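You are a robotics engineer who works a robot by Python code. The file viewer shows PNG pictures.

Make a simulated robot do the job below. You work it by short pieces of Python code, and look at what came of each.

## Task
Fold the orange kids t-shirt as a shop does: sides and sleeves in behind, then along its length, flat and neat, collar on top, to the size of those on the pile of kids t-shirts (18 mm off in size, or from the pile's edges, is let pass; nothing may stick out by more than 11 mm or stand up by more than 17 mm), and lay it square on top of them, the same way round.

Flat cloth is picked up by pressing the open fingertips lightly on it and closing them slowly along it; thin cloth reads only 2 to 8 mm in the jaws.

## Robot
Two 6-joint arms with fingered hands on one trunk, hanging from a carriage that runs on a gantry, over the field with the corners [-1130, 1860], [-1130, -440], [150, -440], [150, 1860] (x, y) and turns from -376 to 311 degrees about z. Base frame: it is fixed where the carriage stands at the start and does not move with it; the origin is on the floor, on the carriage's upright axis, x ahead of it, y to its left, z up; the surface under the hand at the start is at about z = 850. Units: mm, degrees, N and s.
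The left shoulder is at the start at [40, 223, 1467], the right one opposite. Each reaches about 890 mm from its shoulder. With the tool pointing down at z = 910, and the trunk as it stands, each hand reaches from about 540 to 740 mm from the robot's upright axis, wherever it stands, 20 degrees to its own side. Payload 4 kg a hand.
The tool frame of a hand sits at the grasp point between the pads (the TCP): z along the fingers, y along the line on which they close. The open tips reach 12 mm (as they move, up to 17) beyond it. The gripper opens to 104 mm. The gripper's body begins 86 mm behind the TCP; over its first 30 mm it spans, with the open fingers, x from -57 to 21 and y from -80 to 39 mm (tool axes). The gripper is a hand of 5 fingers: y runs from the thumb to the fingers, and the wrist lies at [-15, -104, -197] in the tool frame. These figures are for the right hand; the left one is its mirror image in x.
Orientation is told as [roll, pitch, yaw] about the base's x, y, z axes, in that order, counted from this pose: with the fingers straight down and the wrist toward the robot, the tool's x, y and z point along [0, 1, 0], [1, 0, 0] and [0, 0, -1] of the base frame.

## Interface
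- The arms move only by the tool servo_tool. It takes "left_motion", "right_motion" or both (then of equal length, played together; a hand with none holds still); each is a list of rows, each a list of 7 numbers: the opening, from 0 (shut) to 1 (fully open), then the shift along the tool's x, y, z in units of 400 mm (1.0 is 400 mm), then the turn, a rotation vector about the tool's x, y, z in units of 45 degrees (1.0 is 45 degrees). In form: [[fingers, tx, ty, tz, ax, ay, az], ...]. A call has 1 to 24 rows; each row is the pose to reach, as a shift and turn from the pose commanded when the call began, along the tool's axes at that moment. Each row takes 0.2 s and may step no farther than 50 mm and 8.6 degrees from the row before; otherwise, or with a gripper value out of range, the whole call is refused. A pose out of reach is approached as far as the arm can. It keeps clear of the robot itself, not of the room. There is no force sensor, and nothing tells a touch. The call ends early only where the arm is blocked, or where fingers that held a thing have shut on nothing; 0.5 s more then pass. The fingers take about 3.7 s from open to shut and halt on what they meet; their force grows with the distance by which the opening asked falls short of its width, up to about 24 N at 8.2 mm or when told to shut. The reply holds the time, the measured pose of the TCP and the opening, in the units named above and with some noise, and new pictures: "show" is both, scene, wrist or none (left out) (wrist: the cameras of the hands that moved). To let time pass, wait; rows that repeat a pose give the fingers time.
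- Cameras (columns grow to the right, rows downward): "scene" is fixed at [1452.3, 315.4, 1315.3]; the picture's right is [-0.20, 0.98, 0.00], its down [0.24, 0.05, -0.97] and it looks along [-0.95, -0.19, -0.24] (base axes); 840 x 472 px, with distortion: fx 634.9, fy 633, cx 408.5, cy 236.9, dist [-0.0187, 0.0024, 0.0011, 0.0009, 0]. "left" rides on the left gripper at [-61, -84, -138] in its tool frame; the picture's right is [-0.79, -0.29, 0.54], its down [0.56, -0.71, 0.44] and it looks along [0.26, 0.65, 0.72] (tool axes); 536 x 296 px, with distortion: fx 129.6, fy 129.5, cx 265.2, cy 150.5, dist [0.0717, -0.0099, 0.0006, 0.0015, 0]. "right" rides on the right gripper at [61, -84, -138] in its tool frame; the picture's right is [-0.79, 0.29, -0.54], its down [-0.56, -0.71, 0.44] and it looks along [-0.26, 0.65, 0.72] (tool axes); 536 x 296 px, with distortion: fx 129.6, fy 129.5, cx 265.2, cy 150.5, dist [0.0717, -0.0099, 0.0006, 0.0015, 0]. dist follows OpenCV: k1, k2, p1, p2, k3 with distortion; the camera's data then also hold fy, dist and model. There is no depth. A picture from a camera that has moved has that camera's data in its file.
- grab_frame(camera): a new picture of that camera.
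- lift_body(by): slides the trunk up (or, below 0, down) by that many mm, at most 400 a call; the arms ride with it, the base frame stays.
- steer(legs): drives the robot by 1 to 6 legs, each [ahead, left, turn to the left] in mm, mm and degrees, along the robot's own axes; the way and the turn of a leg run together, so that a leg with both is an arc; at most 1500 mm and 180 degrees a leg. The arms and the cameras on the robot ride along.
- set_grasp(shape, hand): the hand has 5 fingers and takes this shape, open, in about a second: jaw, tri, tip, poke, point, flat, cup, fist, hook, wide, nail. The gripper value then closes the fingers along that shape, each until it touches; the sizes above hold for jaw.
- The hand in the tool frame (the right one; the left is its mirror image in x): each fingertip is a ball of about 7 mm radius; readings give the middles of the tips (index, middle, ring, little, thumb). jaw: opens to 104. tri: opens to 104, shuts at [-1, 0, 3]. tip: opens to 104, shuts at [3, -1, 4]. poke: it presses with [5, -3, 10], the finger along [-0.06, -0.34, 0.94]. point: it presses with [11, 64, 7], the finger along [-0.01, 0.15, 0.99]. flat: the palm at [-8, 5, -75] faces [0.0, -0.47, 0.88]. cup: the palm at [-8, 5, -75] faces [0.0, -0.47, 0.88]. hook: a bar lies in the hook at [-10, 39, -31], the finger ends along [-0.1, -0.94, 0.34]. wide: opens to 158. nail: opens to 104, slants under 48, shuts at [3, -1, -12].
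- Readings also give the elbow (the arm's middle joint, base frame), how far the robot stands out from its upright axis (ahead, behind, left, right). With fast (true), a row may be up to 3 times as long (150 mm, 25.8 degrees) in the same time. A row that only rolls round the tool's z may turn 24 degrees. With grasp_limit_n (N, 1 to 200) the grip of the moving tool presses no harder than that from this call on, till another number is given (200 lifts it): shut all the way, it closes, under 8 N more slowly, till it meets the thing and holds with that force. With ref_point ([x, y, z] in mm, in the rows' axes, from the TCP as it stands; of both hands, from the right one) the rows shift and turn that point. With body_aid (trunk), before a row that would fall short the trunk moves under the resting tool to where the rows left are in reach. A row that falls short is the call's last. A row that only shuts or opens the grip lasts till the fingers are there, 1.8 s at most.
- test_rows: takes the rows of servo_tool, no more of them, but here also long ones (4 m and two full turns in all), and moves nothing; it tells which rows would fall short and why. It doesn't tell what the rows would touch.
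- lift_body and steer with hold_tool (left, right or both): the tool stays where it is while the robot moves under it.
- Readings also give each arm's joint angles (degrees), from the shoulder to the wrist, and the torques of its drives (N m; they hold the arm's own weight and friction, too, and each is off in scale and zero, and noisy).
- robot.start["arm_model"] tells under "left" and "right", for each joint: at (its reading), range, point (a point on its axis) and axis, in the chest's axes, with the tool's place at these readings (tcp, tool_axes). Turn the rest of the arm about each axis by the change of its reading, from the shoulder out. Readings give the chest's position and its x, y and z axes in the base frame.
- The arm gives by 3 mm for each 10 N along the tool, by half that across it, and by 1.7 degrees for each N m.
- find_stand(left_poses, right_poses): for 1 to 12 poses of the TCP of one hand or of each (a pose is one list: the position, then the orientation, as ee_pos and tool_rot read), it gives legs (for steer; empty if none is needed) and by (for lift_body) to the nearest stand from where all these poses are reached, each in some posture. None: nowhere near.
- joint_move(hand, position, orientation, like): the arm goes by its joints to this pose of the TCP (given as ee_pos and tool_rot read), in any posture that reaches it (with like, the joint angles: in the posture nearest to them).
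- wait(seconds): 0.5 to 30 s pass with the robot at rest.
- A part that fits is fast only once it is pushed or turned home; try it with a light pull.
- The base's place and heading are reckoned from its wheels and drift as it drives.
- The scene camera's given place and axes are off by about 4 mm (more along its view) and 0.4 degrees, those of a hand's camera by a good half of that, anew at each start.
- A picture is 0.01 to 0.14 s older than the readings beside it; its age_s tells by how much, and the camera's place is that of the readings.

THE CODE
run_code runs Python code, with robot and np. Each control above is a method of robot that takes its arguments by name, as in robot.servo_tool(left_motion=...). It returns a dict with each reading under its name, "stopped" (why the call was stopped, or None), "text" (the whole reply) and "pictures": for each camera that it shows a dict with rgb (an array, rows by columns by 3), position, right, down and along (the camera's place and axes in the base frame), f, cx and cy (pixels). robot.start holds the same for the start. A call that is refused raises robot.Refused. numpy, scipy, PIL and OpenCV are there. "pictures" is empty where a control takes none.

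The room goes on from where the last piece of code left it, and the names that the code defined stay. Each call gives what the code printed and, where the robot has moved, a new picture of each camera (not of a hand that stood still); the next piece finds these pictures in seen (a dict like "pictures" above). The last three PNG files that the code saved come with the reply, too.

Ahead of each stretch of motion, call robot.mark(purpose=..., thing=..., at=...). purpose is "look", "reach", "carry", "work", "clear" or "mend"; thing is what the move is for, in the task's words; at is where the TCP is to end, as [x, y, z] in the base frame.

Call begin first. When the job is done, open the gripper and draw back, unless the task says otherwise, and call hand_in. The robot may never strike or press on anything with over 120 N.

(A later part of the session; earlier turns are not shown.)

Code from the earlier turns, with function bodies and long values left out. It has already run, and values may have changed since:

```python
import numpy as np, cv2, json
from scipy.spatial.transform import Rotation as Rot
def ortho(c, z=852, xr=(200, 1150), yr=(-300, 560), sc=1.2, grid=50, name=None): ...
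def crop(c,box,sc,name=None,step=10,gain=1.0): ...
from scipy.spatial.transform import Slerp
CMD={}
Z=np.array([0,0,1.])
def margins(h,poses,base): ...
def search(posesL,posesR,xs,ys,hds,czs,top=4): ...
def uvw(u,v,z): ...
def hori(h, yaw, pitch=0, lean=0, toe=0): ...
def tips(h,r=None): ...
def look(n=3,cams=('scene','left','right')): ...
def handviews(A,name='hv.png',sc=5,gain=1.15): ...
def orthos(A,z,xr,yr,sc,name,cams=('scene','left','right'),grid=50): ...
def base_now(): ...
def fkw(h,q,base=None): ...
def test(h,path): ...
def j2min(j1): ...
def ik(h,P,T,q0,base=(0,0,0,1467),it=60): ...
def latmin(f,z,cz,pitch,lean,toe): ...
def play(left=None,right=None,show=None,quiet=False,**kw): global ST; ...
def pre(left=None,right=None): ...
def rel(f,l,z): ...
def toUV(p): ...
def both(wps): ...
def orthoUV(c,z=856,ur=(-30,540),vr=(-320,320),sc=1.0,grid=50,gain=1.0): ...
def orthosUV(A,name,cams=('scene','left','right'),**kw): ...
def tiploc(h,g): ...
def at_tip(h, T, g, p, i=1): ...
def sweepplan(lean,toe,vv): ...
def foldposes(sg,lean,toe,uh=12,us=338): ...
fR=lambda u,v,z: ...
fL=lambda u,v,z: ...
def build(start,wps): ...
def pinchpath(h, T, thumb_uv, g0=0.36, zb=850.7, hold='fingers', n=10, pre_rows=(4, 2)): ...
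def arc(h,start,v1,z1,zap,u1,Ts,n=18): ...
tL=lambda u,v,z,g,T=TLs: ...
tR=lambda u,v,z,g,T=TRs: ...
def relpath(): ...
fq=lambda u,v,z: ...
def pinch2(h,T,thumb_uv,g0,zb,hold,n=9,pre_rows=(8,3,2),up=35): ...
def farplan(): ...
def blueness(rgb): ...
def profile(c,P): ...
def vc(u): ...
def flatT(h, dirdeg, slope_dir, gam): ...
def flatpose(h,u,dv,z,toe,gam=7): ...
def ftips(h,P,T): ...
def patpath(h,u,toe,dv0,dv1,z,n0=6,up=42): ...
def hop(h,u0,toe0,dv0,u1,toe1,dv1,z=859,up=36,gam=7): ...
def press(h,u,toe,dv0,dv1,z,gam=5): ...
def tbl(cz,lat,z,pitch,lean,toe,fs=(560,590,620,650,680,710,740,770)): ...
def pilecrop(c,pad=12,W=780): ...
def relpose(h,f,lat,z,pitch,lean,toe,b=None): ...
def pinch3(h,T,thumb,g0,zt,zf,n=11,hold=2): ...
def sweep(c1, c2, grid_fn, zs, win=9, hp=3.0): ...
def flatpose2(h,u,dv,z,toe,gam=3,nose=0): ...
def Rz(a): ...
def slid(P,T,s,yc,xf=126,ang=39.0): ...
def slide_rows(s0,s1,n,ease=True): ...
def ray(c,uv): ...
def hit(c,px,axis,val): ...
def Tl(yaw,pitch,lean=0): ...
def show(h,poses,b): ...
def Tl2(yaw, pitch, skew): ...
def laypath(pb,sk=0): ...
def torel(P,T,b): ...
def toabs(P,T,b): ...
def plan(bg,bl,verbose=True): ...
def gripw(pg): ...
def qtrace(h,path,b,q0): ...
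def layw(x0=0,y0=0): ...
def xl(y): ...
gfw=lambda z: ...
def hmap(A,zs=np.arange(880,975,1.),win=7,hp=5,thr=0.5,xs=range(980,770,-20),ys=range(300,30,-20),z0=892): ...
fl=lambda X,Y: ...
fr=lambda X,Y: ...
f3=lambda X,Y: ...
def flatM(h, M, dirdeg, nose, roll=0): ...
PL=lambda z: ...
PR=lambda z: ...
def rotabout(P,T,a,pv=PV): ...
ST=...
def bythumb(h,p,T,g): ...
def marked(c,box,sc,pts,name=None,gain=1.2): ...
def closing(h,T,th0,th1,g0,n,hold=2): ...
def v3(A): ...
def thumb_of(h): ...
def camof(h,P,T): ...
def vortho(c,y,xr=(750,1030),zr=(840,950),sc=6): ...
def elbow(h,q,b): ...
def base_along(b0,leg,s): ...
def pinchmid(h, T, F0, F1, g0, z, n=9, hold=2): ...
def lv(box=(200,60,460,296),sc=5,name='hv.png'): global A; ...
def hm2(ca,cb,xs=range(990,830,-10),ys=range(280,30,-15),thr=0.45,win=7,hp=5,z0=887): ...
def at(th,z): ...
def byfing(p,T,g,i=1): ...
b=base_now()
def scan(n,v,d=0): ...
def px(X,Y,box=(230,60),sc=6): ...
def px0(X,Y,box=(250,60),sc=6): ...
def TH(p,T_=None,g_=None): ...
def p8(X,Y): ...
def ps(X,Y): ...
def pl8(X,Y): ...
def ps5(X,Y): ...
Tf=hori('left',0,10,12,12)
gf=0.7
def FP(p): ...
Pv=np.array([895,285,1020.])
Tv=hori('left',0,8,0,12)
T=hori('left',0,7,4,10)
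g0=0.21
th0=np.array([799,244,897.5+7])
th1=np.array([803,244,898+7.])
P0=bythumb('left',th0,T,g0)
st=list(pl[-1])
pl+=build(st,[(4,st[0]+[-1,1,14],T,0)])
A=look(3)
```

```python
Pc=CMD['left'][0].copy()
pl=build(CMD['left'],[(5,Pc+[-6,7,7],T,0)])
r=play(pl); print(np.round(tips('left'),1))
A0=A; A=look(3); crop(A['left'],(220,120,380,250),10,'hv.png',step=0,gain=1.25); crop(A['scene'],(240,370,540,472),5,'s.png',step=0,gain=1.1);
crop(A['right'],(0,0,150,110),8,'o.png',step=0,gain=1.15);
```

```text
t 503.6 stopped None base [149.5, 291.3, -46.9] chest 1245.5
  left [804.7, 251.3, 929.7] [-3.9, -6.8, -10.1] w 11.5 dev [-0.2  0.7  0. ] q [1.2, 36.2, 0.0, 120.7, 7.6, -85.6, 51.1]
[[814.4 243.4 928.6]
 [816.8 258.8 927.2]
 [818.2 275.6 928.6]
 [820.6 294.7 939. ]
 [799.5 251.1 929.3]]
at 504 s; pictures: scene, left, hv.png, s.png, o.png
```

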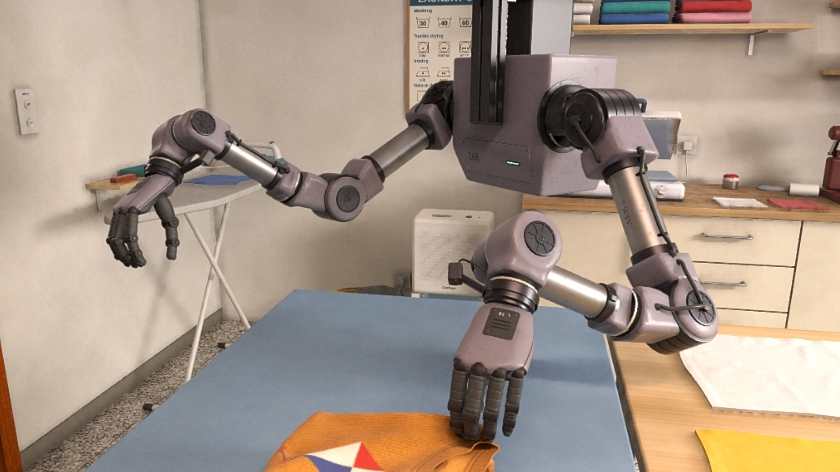

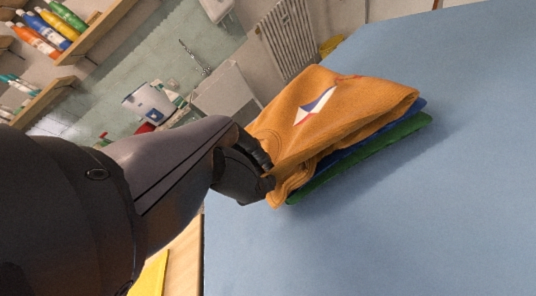

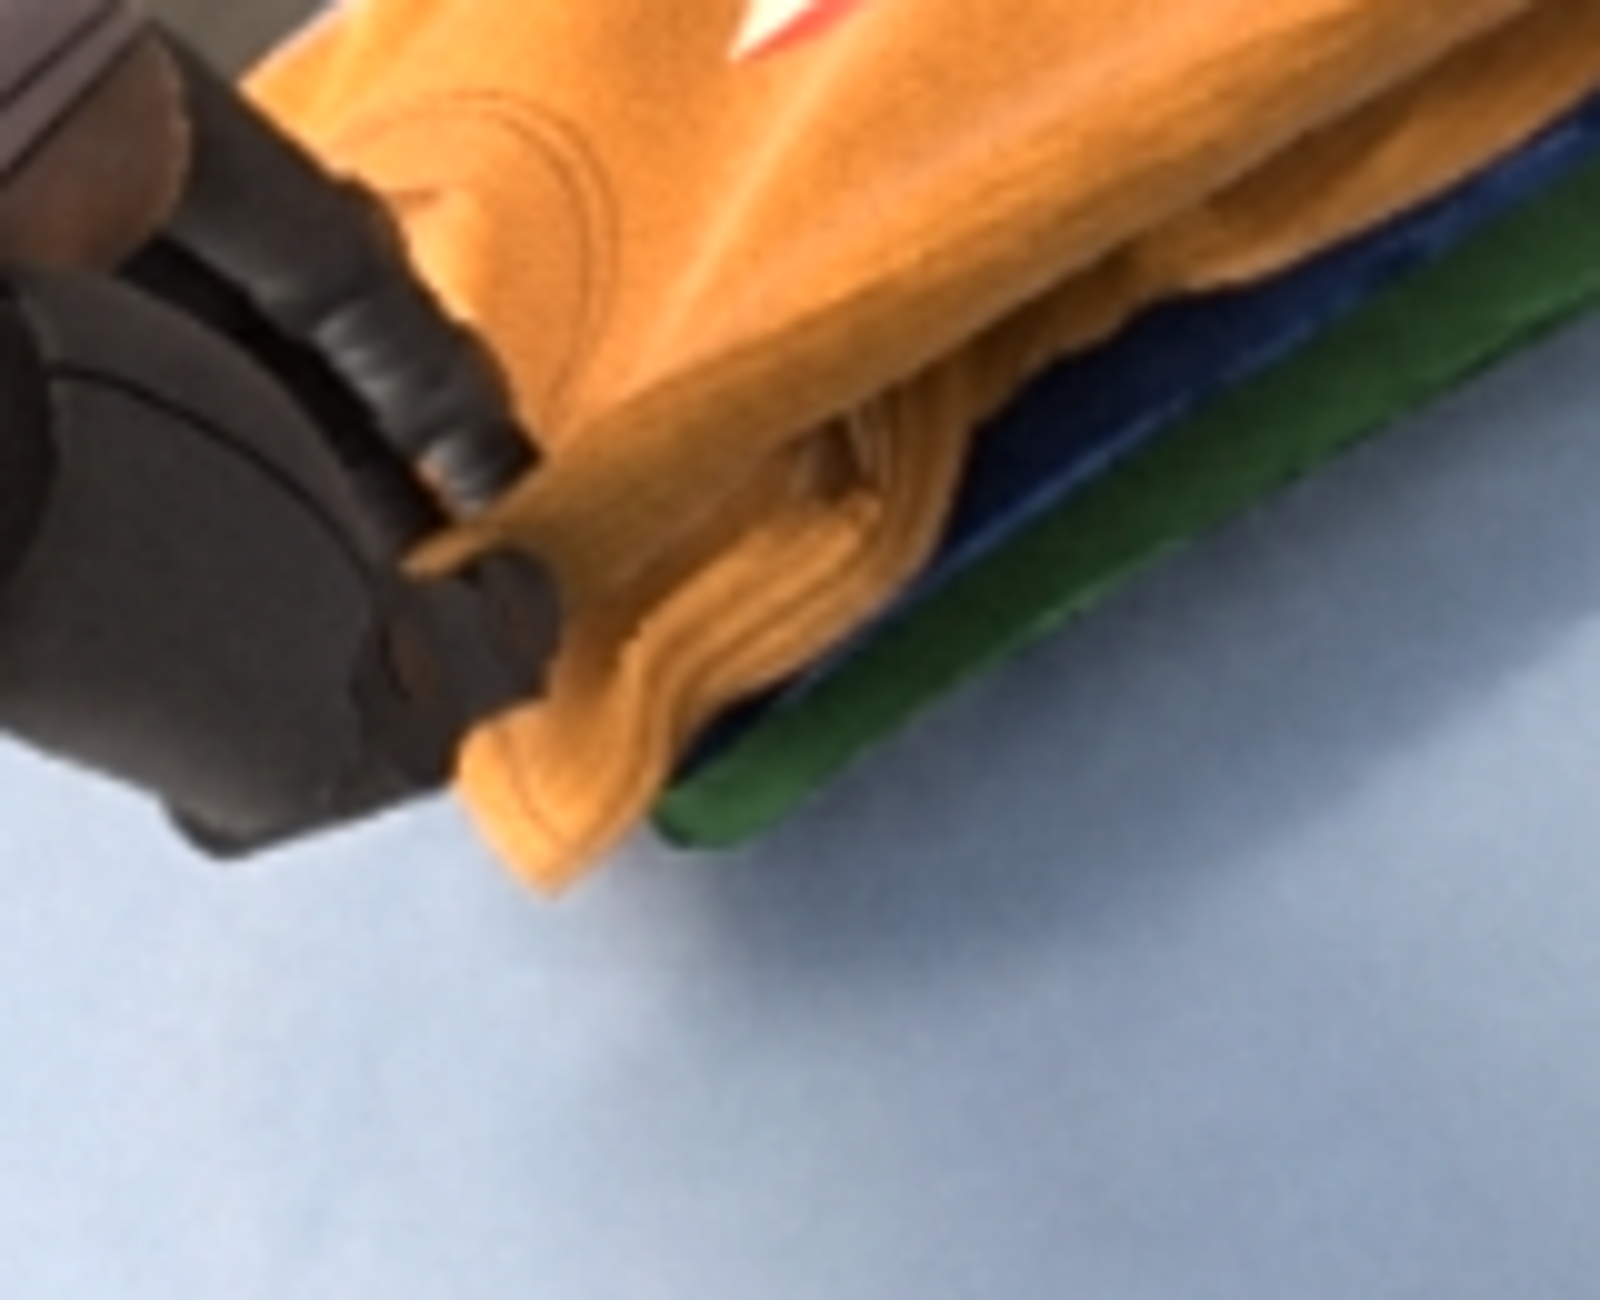

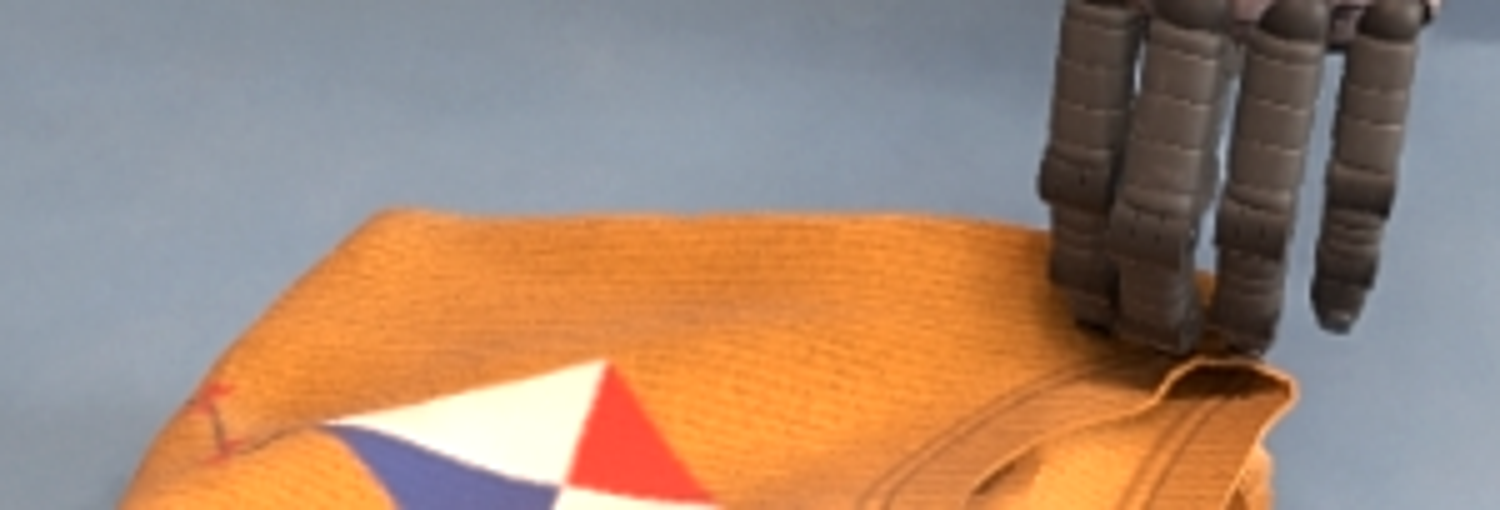

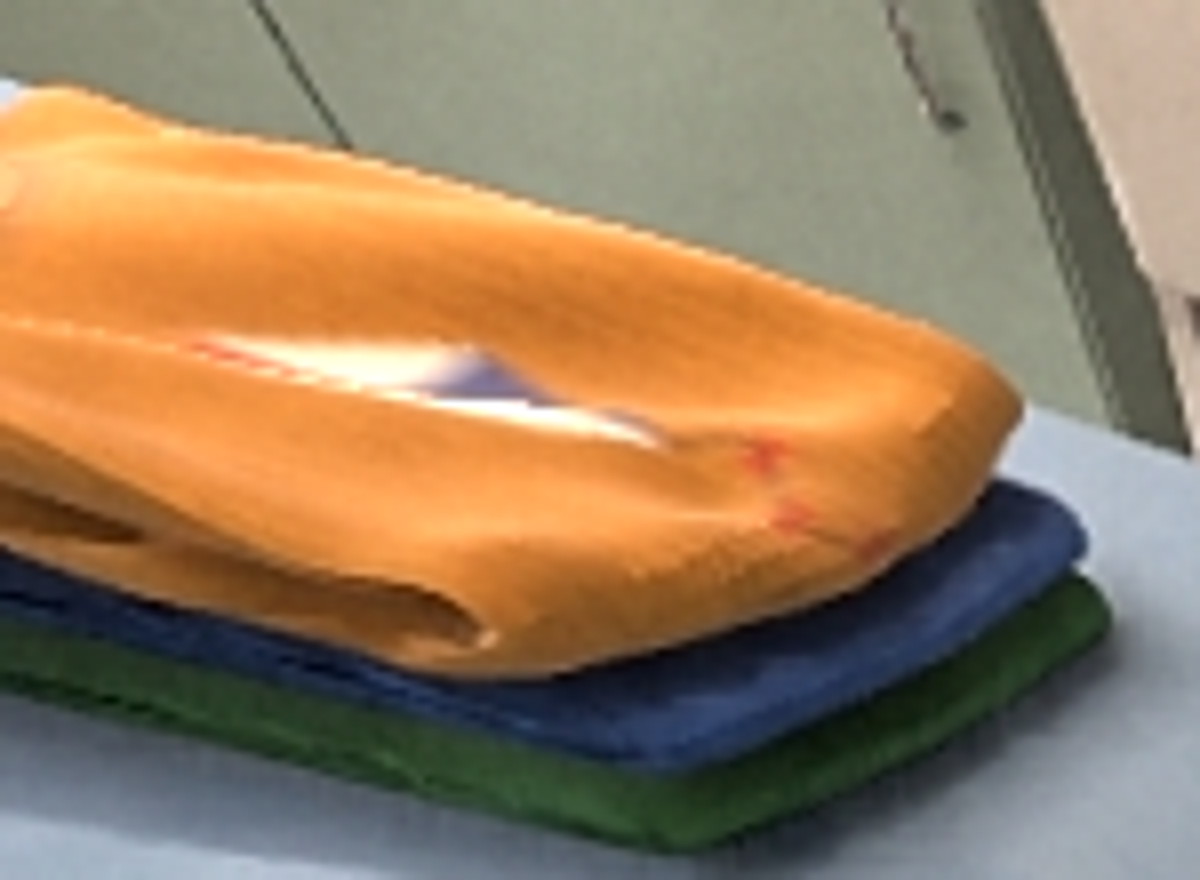

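```python
Ta=hori('left',0,18,4,10); Tb=hori('left',0,-2,6,10); Tc=hori('left',0,0,8,10)
gg=0.06
pl=build(CMD['left'],[(6,byfing([814,261,912.5],Ta,gg),Ta,0)])
print(np.round(pl[-1][0]+tiploc('left',gg)@Ta.T,1))
sl=Slerp([0,1],Rot.from_matrix([Ta,Tb]))
for k in range(1,7):
    s=k/6; g_=0.36*s; T_=sl(min(1,s*1.2)).as_matrix()
    pl.append((byfing([814,261,912.5+2*s],T_,max(g_,gg)),T_,g_))
    print(np.round((pl[-1][0]+tiploc('left',max(g_,gg))@T_.T)[4],1))
st=list(pl[-1])
pl+=build(st,[(2,byfing([809,257,918],Tc,0.4),Tc,0.4),(2,byfing([803,252,915],Tc,0.44),Tc,0.44),(3,byfing([802,252,904],Tc,0.44),Tc,0.44)])
if pre(pl):
    r=play(pl); print(np.round(tips('left'),1))
    A0=A; A=look(3); crop(A['left'],(220,100,400,230),9,'hv.png',step=0,gain=1.25); crop(A['scene'],(240,370,540,472),5,'s.png',step=0,gain=1.1);
    crop(A['right'],(0,0,150,110),8,'o.png',step=0,gain=1.15);
```

```text
[[810.8 245.1 913.5]
 [814.  261.  912.5]
 [815.4 277.6 914.9]
 [817.3 297.7 925.6]
 [793.4 254.5 908.5]]
[793.2 254.6 910.2]
[786.8 255.7 910.7]
[780.4 256.7 912.1]
[774.1 257.8 914.4]
[767.8 258.9 917.6]
[761.5 260.  918. ]
left: rows 19 margin 19.6 at 15 q=[ -1.  39.   0. 124.  16. -88.  57.] err 0.0 step 5.7mm 4.0deg dq 5.7 elbow z 949
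t 507.7 stopped None base [149.5, 291.3, -46.9] chest 1245.5
  left [771.8, 248.1, 909.8] [-7.9, -0.1, -9.9] w 44.4 dev [0.6 0.5 0.9] q [-2.1, 37.6, 0.0, 123.5, 14.5, -87.1, 56.3]
[[799.4 234.  907.2]
 [802.2 252.  904.6]
 [806.7 269.5 905.8]
 [809.9 292.7 915.2]
 [742.  253.4 907.5]]
at 508 s; pictures: scene, left, hv.png, s.png, o.png
```

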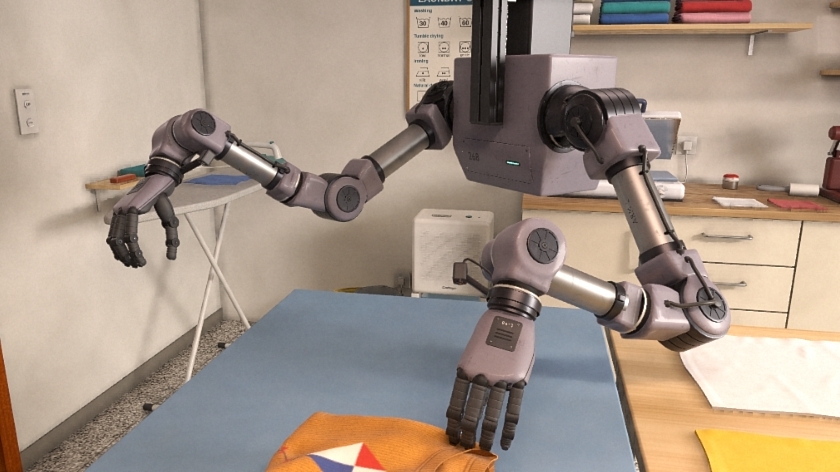

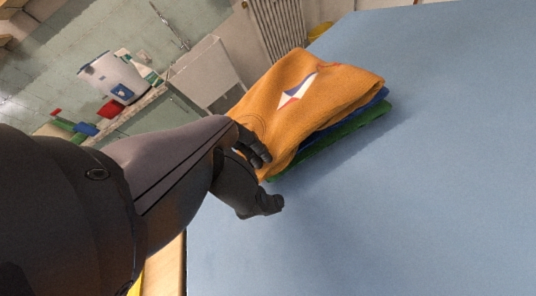

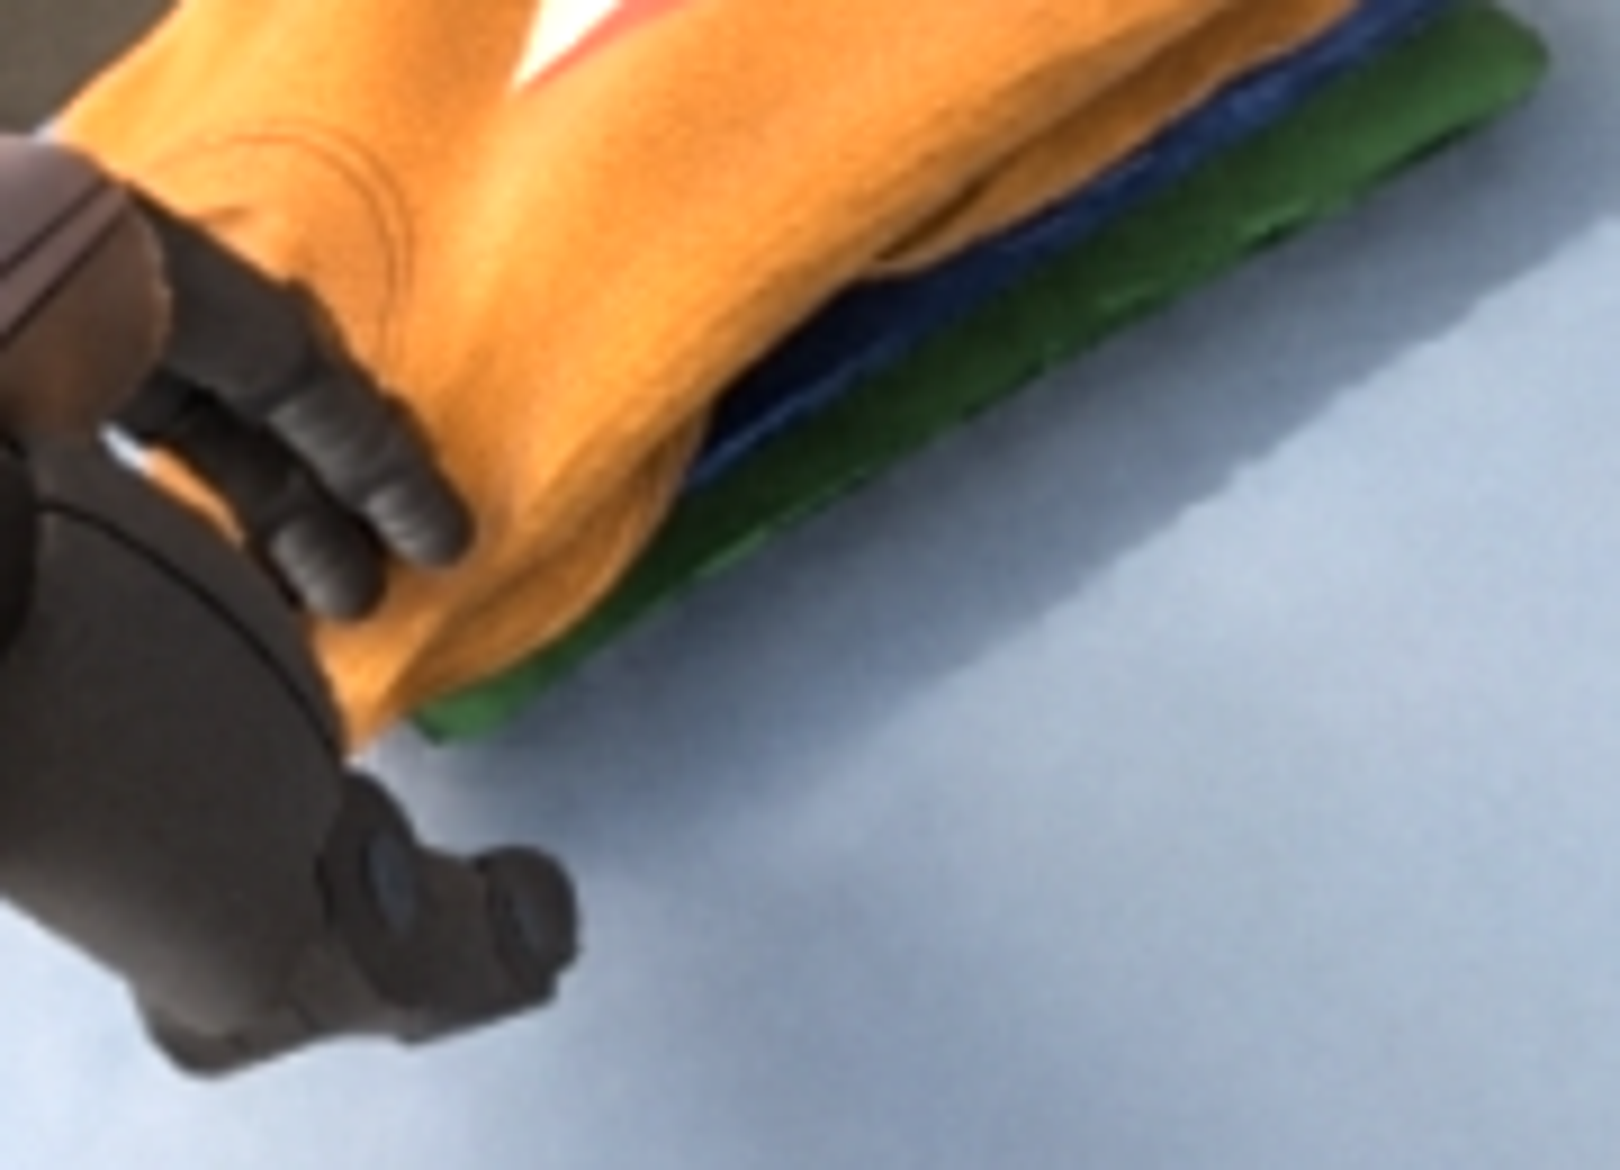

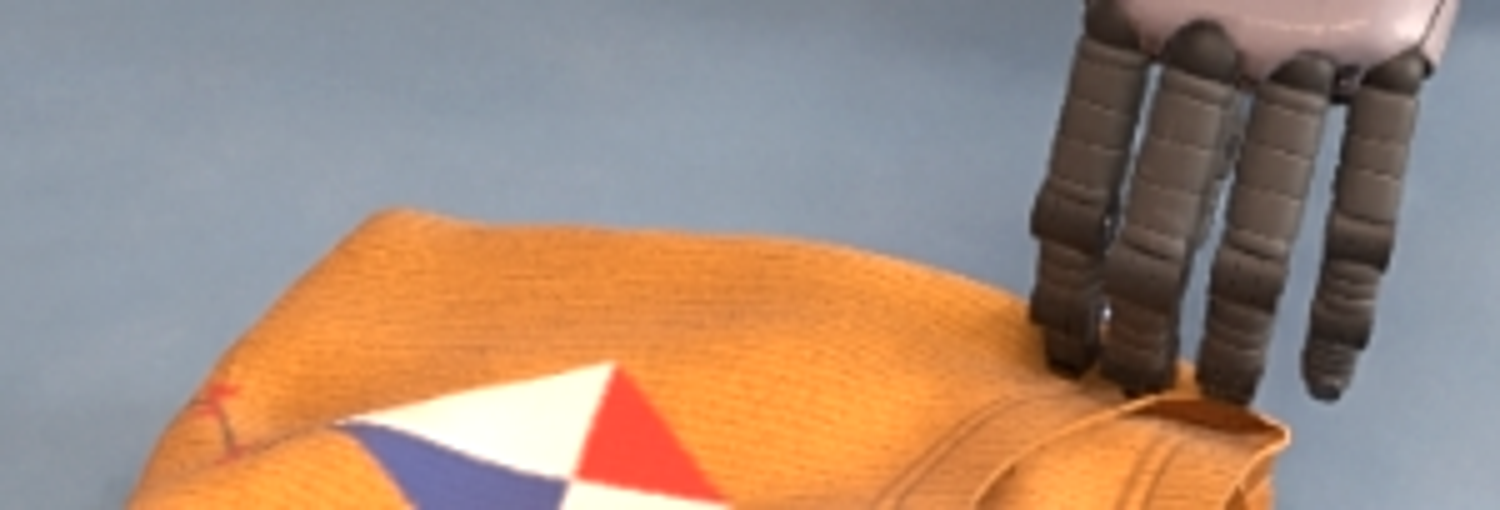

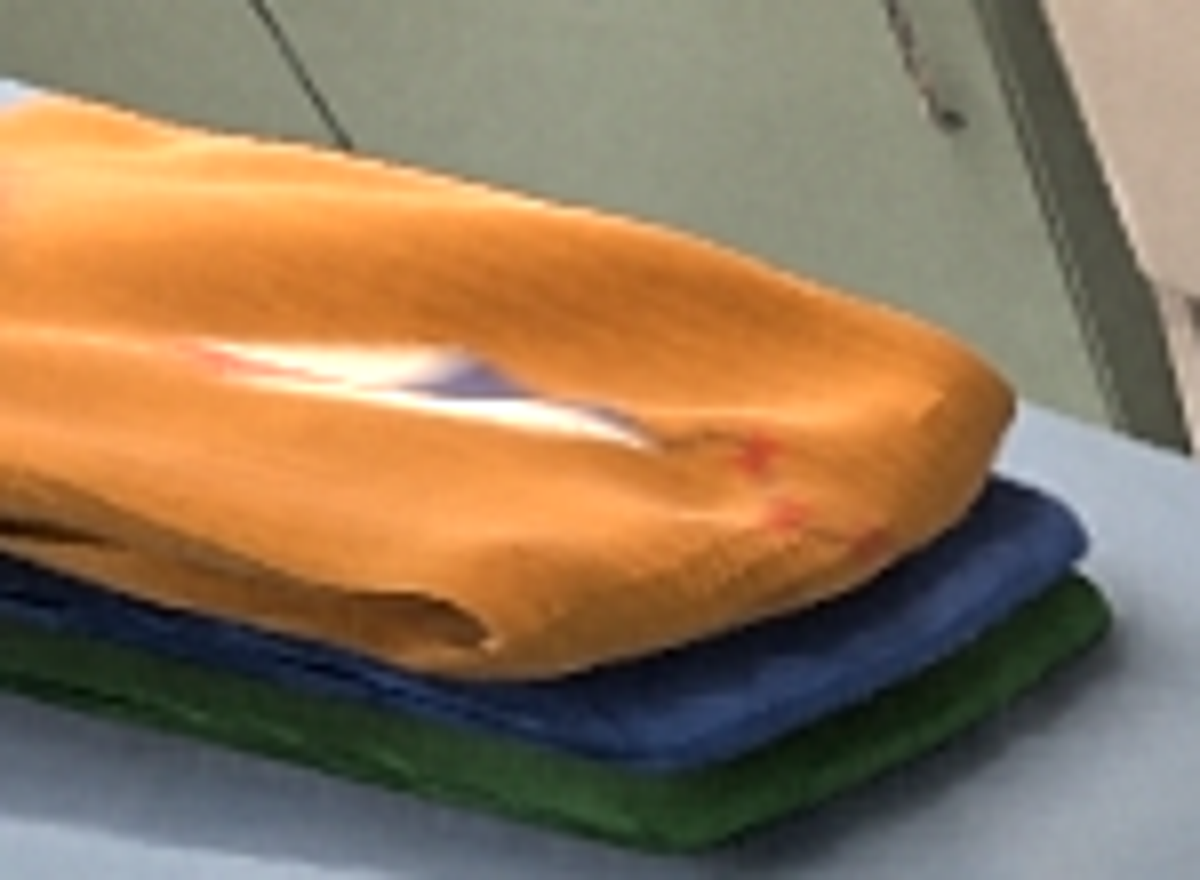

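```python
Pv=np.array([895,285,1020.]); Tv=hori('left',0,8,0,12)
pl=build(CMD['left'],[(4,CMD['left'][0]+[1,0,42],Tc,0.44),(8,Pv,Tv,0.6)])
robot.mark(purpose='mend',thing='orange kids t-shirt: rise over it to flatten it',at=[float(v) for v in Pv])
if pre(pl):
    r=play(pl)
    A0=A; A=look(4)
    crop(A['scene'],(240,370,540,472),5,'s.png',step=0,gain=1.1)
    crop(A['left'],(270,80,536,296),6,'hv.png',step=0,gain=1.15)
    ortho(A['left'],z=912,xr=(750,1020),yr=(0,320),sc=4,grid=25,name='o.png')
```

```text
left: rows 12 margin 16.6 at 4 q=[  2.  43.   0. 127.  20. -93.  59.] err 0.0 step 24.2mm 1.4deg dq 3.1 elbow z 975
t 510.6 stopped None base [149.5, 291.3, -46.9] chest 1245.5
  left [895.0, 285.5, 1020.6] [-0.1, -7.7, -12.1] w 61.4 dev [0.  0.5 0.6] q [13.4, 53.0, 0.0, 111.5, 24.7, -86.0, 47.1]
at 511 s; pictures: scene, left, s.png, hv.png, o.png
```

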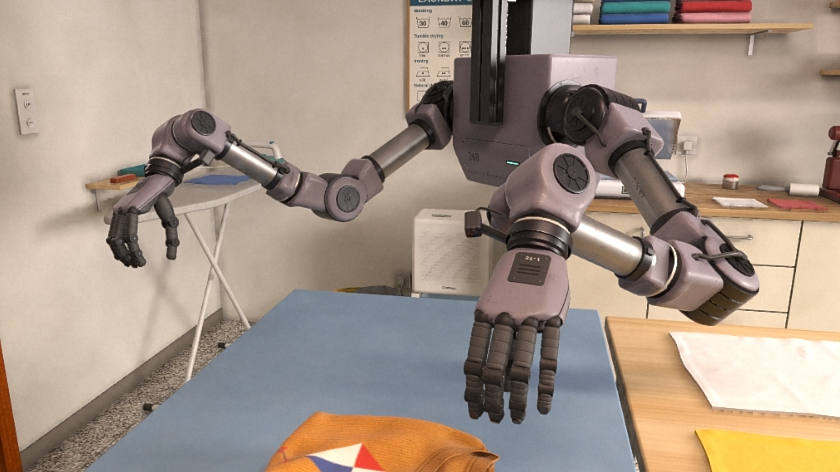

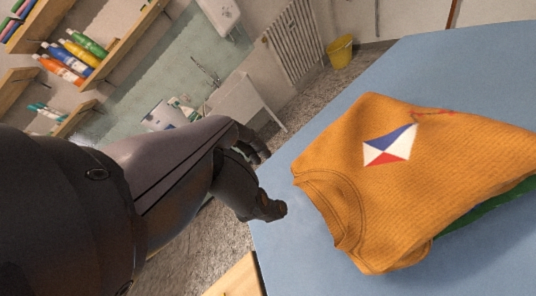

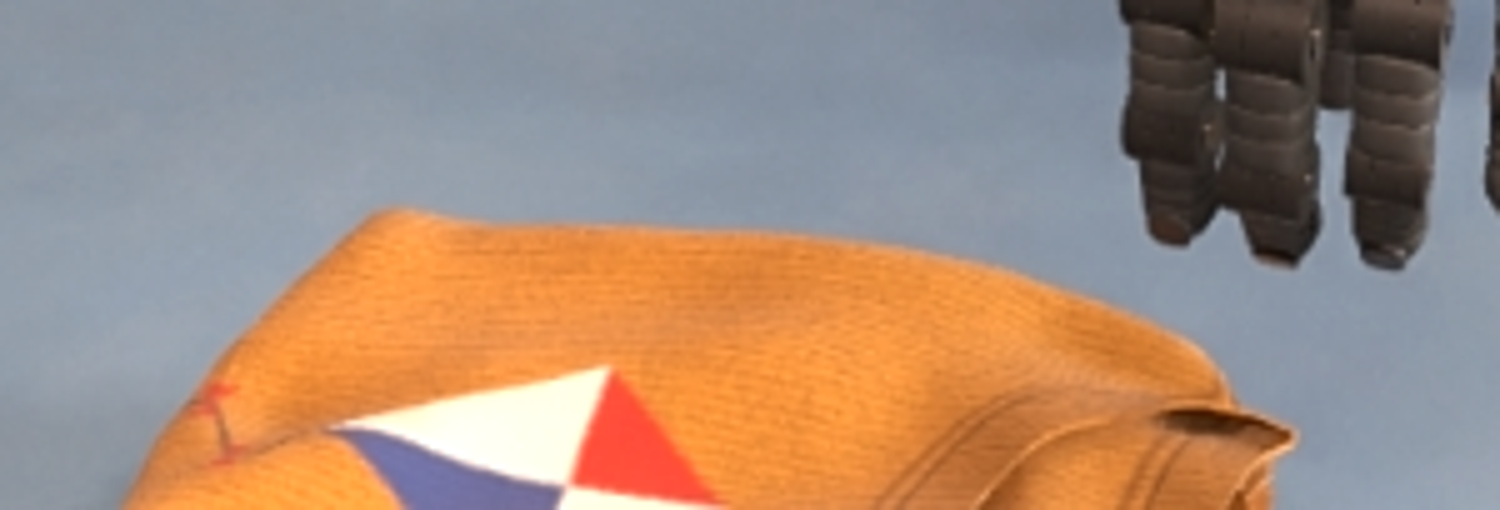

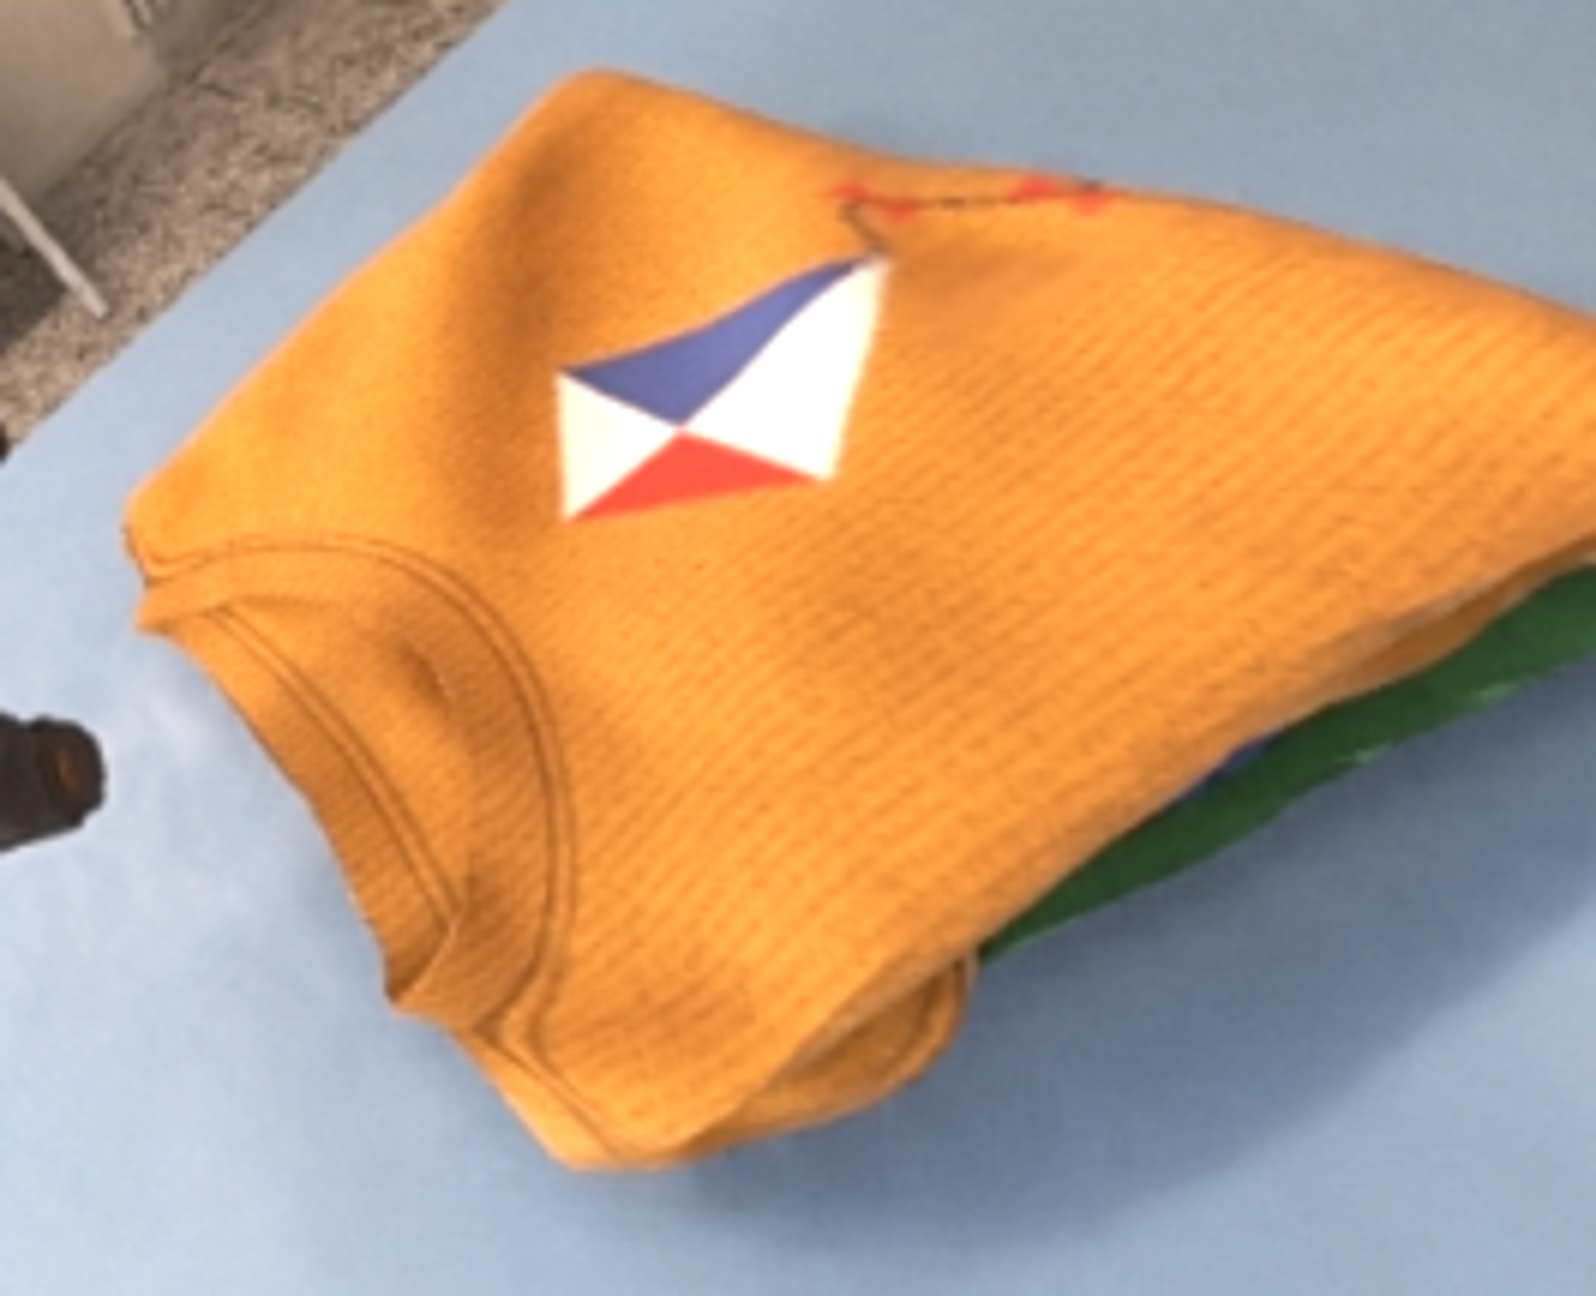

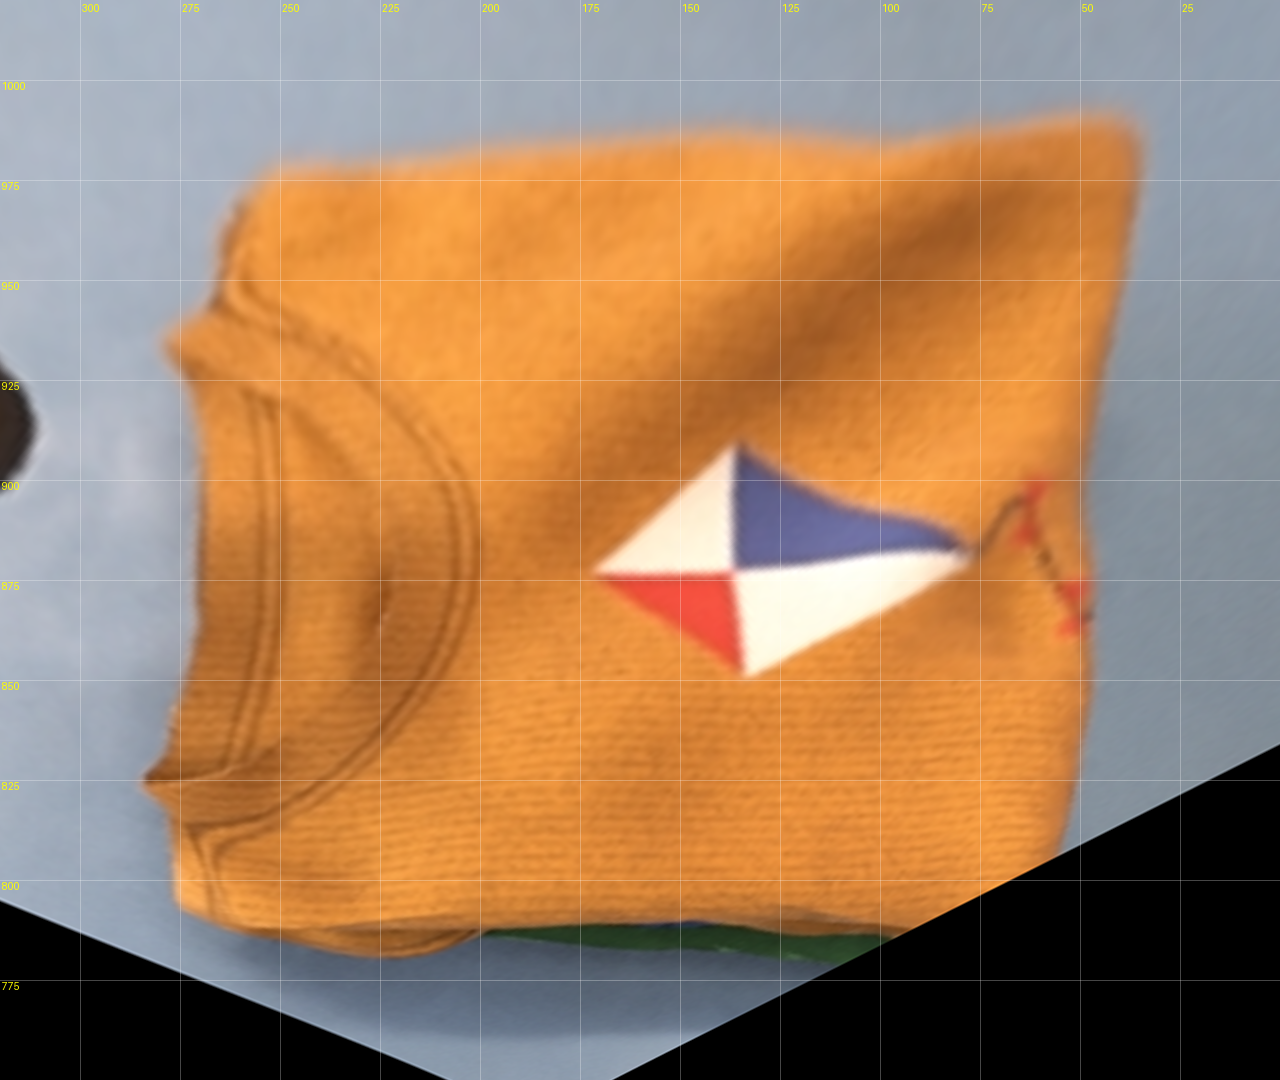

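```python
Atop=A
def patpath(start,pats,zup=938,first=8,hold=1):
    wps=[]; prev=None
    out=[]; st=list(start)
    for i,(x,y,z,dd,nose,roll) in enumerate(pats):
        Pd,T_=flatM('left',(x,y,z),dd,nose,roll); Pu=Pd+Z*(zup-z)
        ang=np.degrees(Rot.from_matrix(st[1].T@T_).magnitude())
        n=first if i==0 else int(max(3,np.ceil(ang/6.5),np.ceil(np.linalg.norm(Pu-st[0])/26)))
        seg=build(st,[(n,Pu,T_,1.0),(2,Pd+Z*10,T_,1.0),(2,Pd,T_,1.0)])
        seg+=[(Pd,T_,1.0)]*hold
        seg+=[(Pd+Z*8,T_,1.0),(Pd+Z*(zup-z)*0.6,T_,1.0),(Pu,T_,1.0)]
        out.append(seg); st=list(seg[-1])
    return out
pats=[(952,222,894,-35,10,0),(950,150,895,-42,10,0),(952,62,894,-62,10,0),(884,56,893,-75,10,0),(818,66,893,-78,10,0),(818,135,894,-70,10,0),(820,190,895,-50,10,0)]
q=np.array(ST['left_joint angles'])
for p in pats:
    P_,T_=flatM('left',p[:3],*p[3:]); q,e,mg=ik('left',P_,T_,q,b)
    cam=P_+T_@np.array([-61,-84,-138.])
    print(p,np.round(q),round(e,1),round(mg,1),np.round(elbow('left',q,b)),'cam',np.round(cam)); print('    ',np.round(ftips('left',P_,T_)-Z*7).tolist())
```

```text
(952, 222, 894, -35, 10, 0) [ -9.  45.   0. 102.  17. -40.  34.] 0.0 41.8 [ 508.  584. 1000.] cam [733. 288. 955.]
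     [[928.0, 207.0, 896.0], [952.0, 222.0, 894.0], [959.0, 247.0, 896.0], [951.0, 283.0, 897.0], [878.0, 211.0, 905.0]]
(950, 150, 895, -42, 10, 0) [  3.  36.   0.  98.  25. -45.  14.] 0.0 45.7 [512. 517. 967.] cam [741. 242. 956.]
     [[924.0, 138.0, 897.0], [950.0, 150.0, 895.0], [960.0, 174.0, 897.0], [956.0, 210.0, 898.0], [875.0, 148.0, 906.0]]
(952, 62, 894, -62, 10, 0) [ 19.  33.   0.  82.  52. -51. -24.] 0.0 44.4 [557. 446. 982.] cam [787. 220. 955.]
     [[924.0, 59.0, 896.0], [952.0, 62.0, 894.0], [969.0, 81.0, 896.0], [979.0, 116.0, 897.0], [881.0, 85.0, 905.0]]
(884, 56, 893, -75, 10, 0) [ 15.  36.   0.  89.  65. -55. -35.] 0.0 47.4 [553. 479. 985.] cam [759. 247. 954.]
     [[856.0, 60.0, 895.0], [884.0, 56.0, 893.0], [905.0, 71.0, 895.0], [922.0, 103.0, 896.0], [820.0, 95.0, 904.0]]
(818, 66, 893, -78, 10, 0) [  3.  40.   0. 102.  64. -52. -29.] 0.0 41.7 [528. 528. 982.] cam [703. 264. 954.]
     [[790.0, 71.0, 895.0], [818.0, 66.0, 893.0], [840.0, 79.0, 895.0], [859.0, 111.0, 896.0], [756.0, 108.0, 904.0]]
(818, 135, 894, -70, 10, 0) [-14.  53.   0. 111.  60. -34. -10.] 0.0 32.6 [ 524.  616. 1039.] cam [677. 315. 955.]
     [[789.0, 136.0, 896.0], [818.0, 135.0, 894.0], [838.0, 151.0, 896.0], [852.0, 185.0, 897.0], [751.0, 168.0, 905.0]]
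(820, 190, 895, -50, 10, 0) [-28.  51.   0. 119.  13. -32.  38.] 0.0 25.2 [ 481.  649. 1040.] cam [626. 310. 956.]
     [[793.0, 182.0, 897.0], [820.0, 190.0, 895.0], [833.0, 212.0, 897.0], [835.0, 249.0, 898.0], [746.0, 198.0, 906.0]]
at 511 s; pictures: none, as the robot has not moved
```

```python
robot.mark(purpose='work',thing='orange kids t-shirt: pat it flat',at=[float(v) for v in flatM('left',pats[0][:3],*pats[0][3:])[0]])
r=robot.set_grasp(shape='flat',hand='left'); ST=r; CMD['left'][2]=1.0
segs=patpath(CMD['left'],pats[:6],first=9)
# play each pat up to its lowest pose, the lift goes with the next
flatp=[p for s in segs for p in s]; ends=np.cumsum([len(s) for s in segs])-3
if pre(flatp[:ends[2]]):
    i0=0
    for e_ in ends[:3]:
        r=play(flatp[i0:e_]); i0=e_
        print('   tips z',np.round(tips('left')[:,2]-7,1))
        if r['stopped']: break
    A=look(3); crop(A['right'],(0,0,150,110),8,'o.png',step=0,gain=1.15); crop(A['left'],(180,60,480,296),5,'hv.png',step=0,gain=1.15);
```

```text
left: rows 37 margin 30.4 at 3 q=[ -2.  58.   0. 114.  24. -66.  50.] err 0.0 step 27.2mm 5.0deg dq 10.1 elbow z 967
t 514.8 stopped None base [149.5, 291.3, -46.9] chest 1245.5
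  left [869.4, 267.4, 851.7] [0.0, -18.7, -35.2] w 0.0 dev [ 0.7 -0.2  2.1] q [-9.4, 45.1, 0.0, 102.3, 16.8, -38.8, 34.0]
   tips z [899.  897.6 898.3 902.3 907.8]
t 517.7 stopped None base [149.5, 291.3, -46.9] chest 1245.5
  left [873.7, 205.5, 853.2] [0.1, -18.7, -41.9] w 0.0 dev [0.8 0.1 2.6] q [2.4, 35.7, 0.0, 98.5, 24.1, -44.6, 14.5]
   tips z [901.7 900.8 900.2 903.8 909.2]
t 520.8 stopped None base [149.5, 291.3, -46.9] chest 1245.5
  left [899.3, 140.9, 851.9] [0.2, -18.7, -62.1] w 95.8 dev [0.8 0.4 2.3] q [19.1, 32.9, 0.0, 82.7, 52.1, -50.6, -24.4]
   tips z [899.4 899.5 899.8 902.6 907.8]
at 521 s; pictures: scene, left, o.png, hv.png
```

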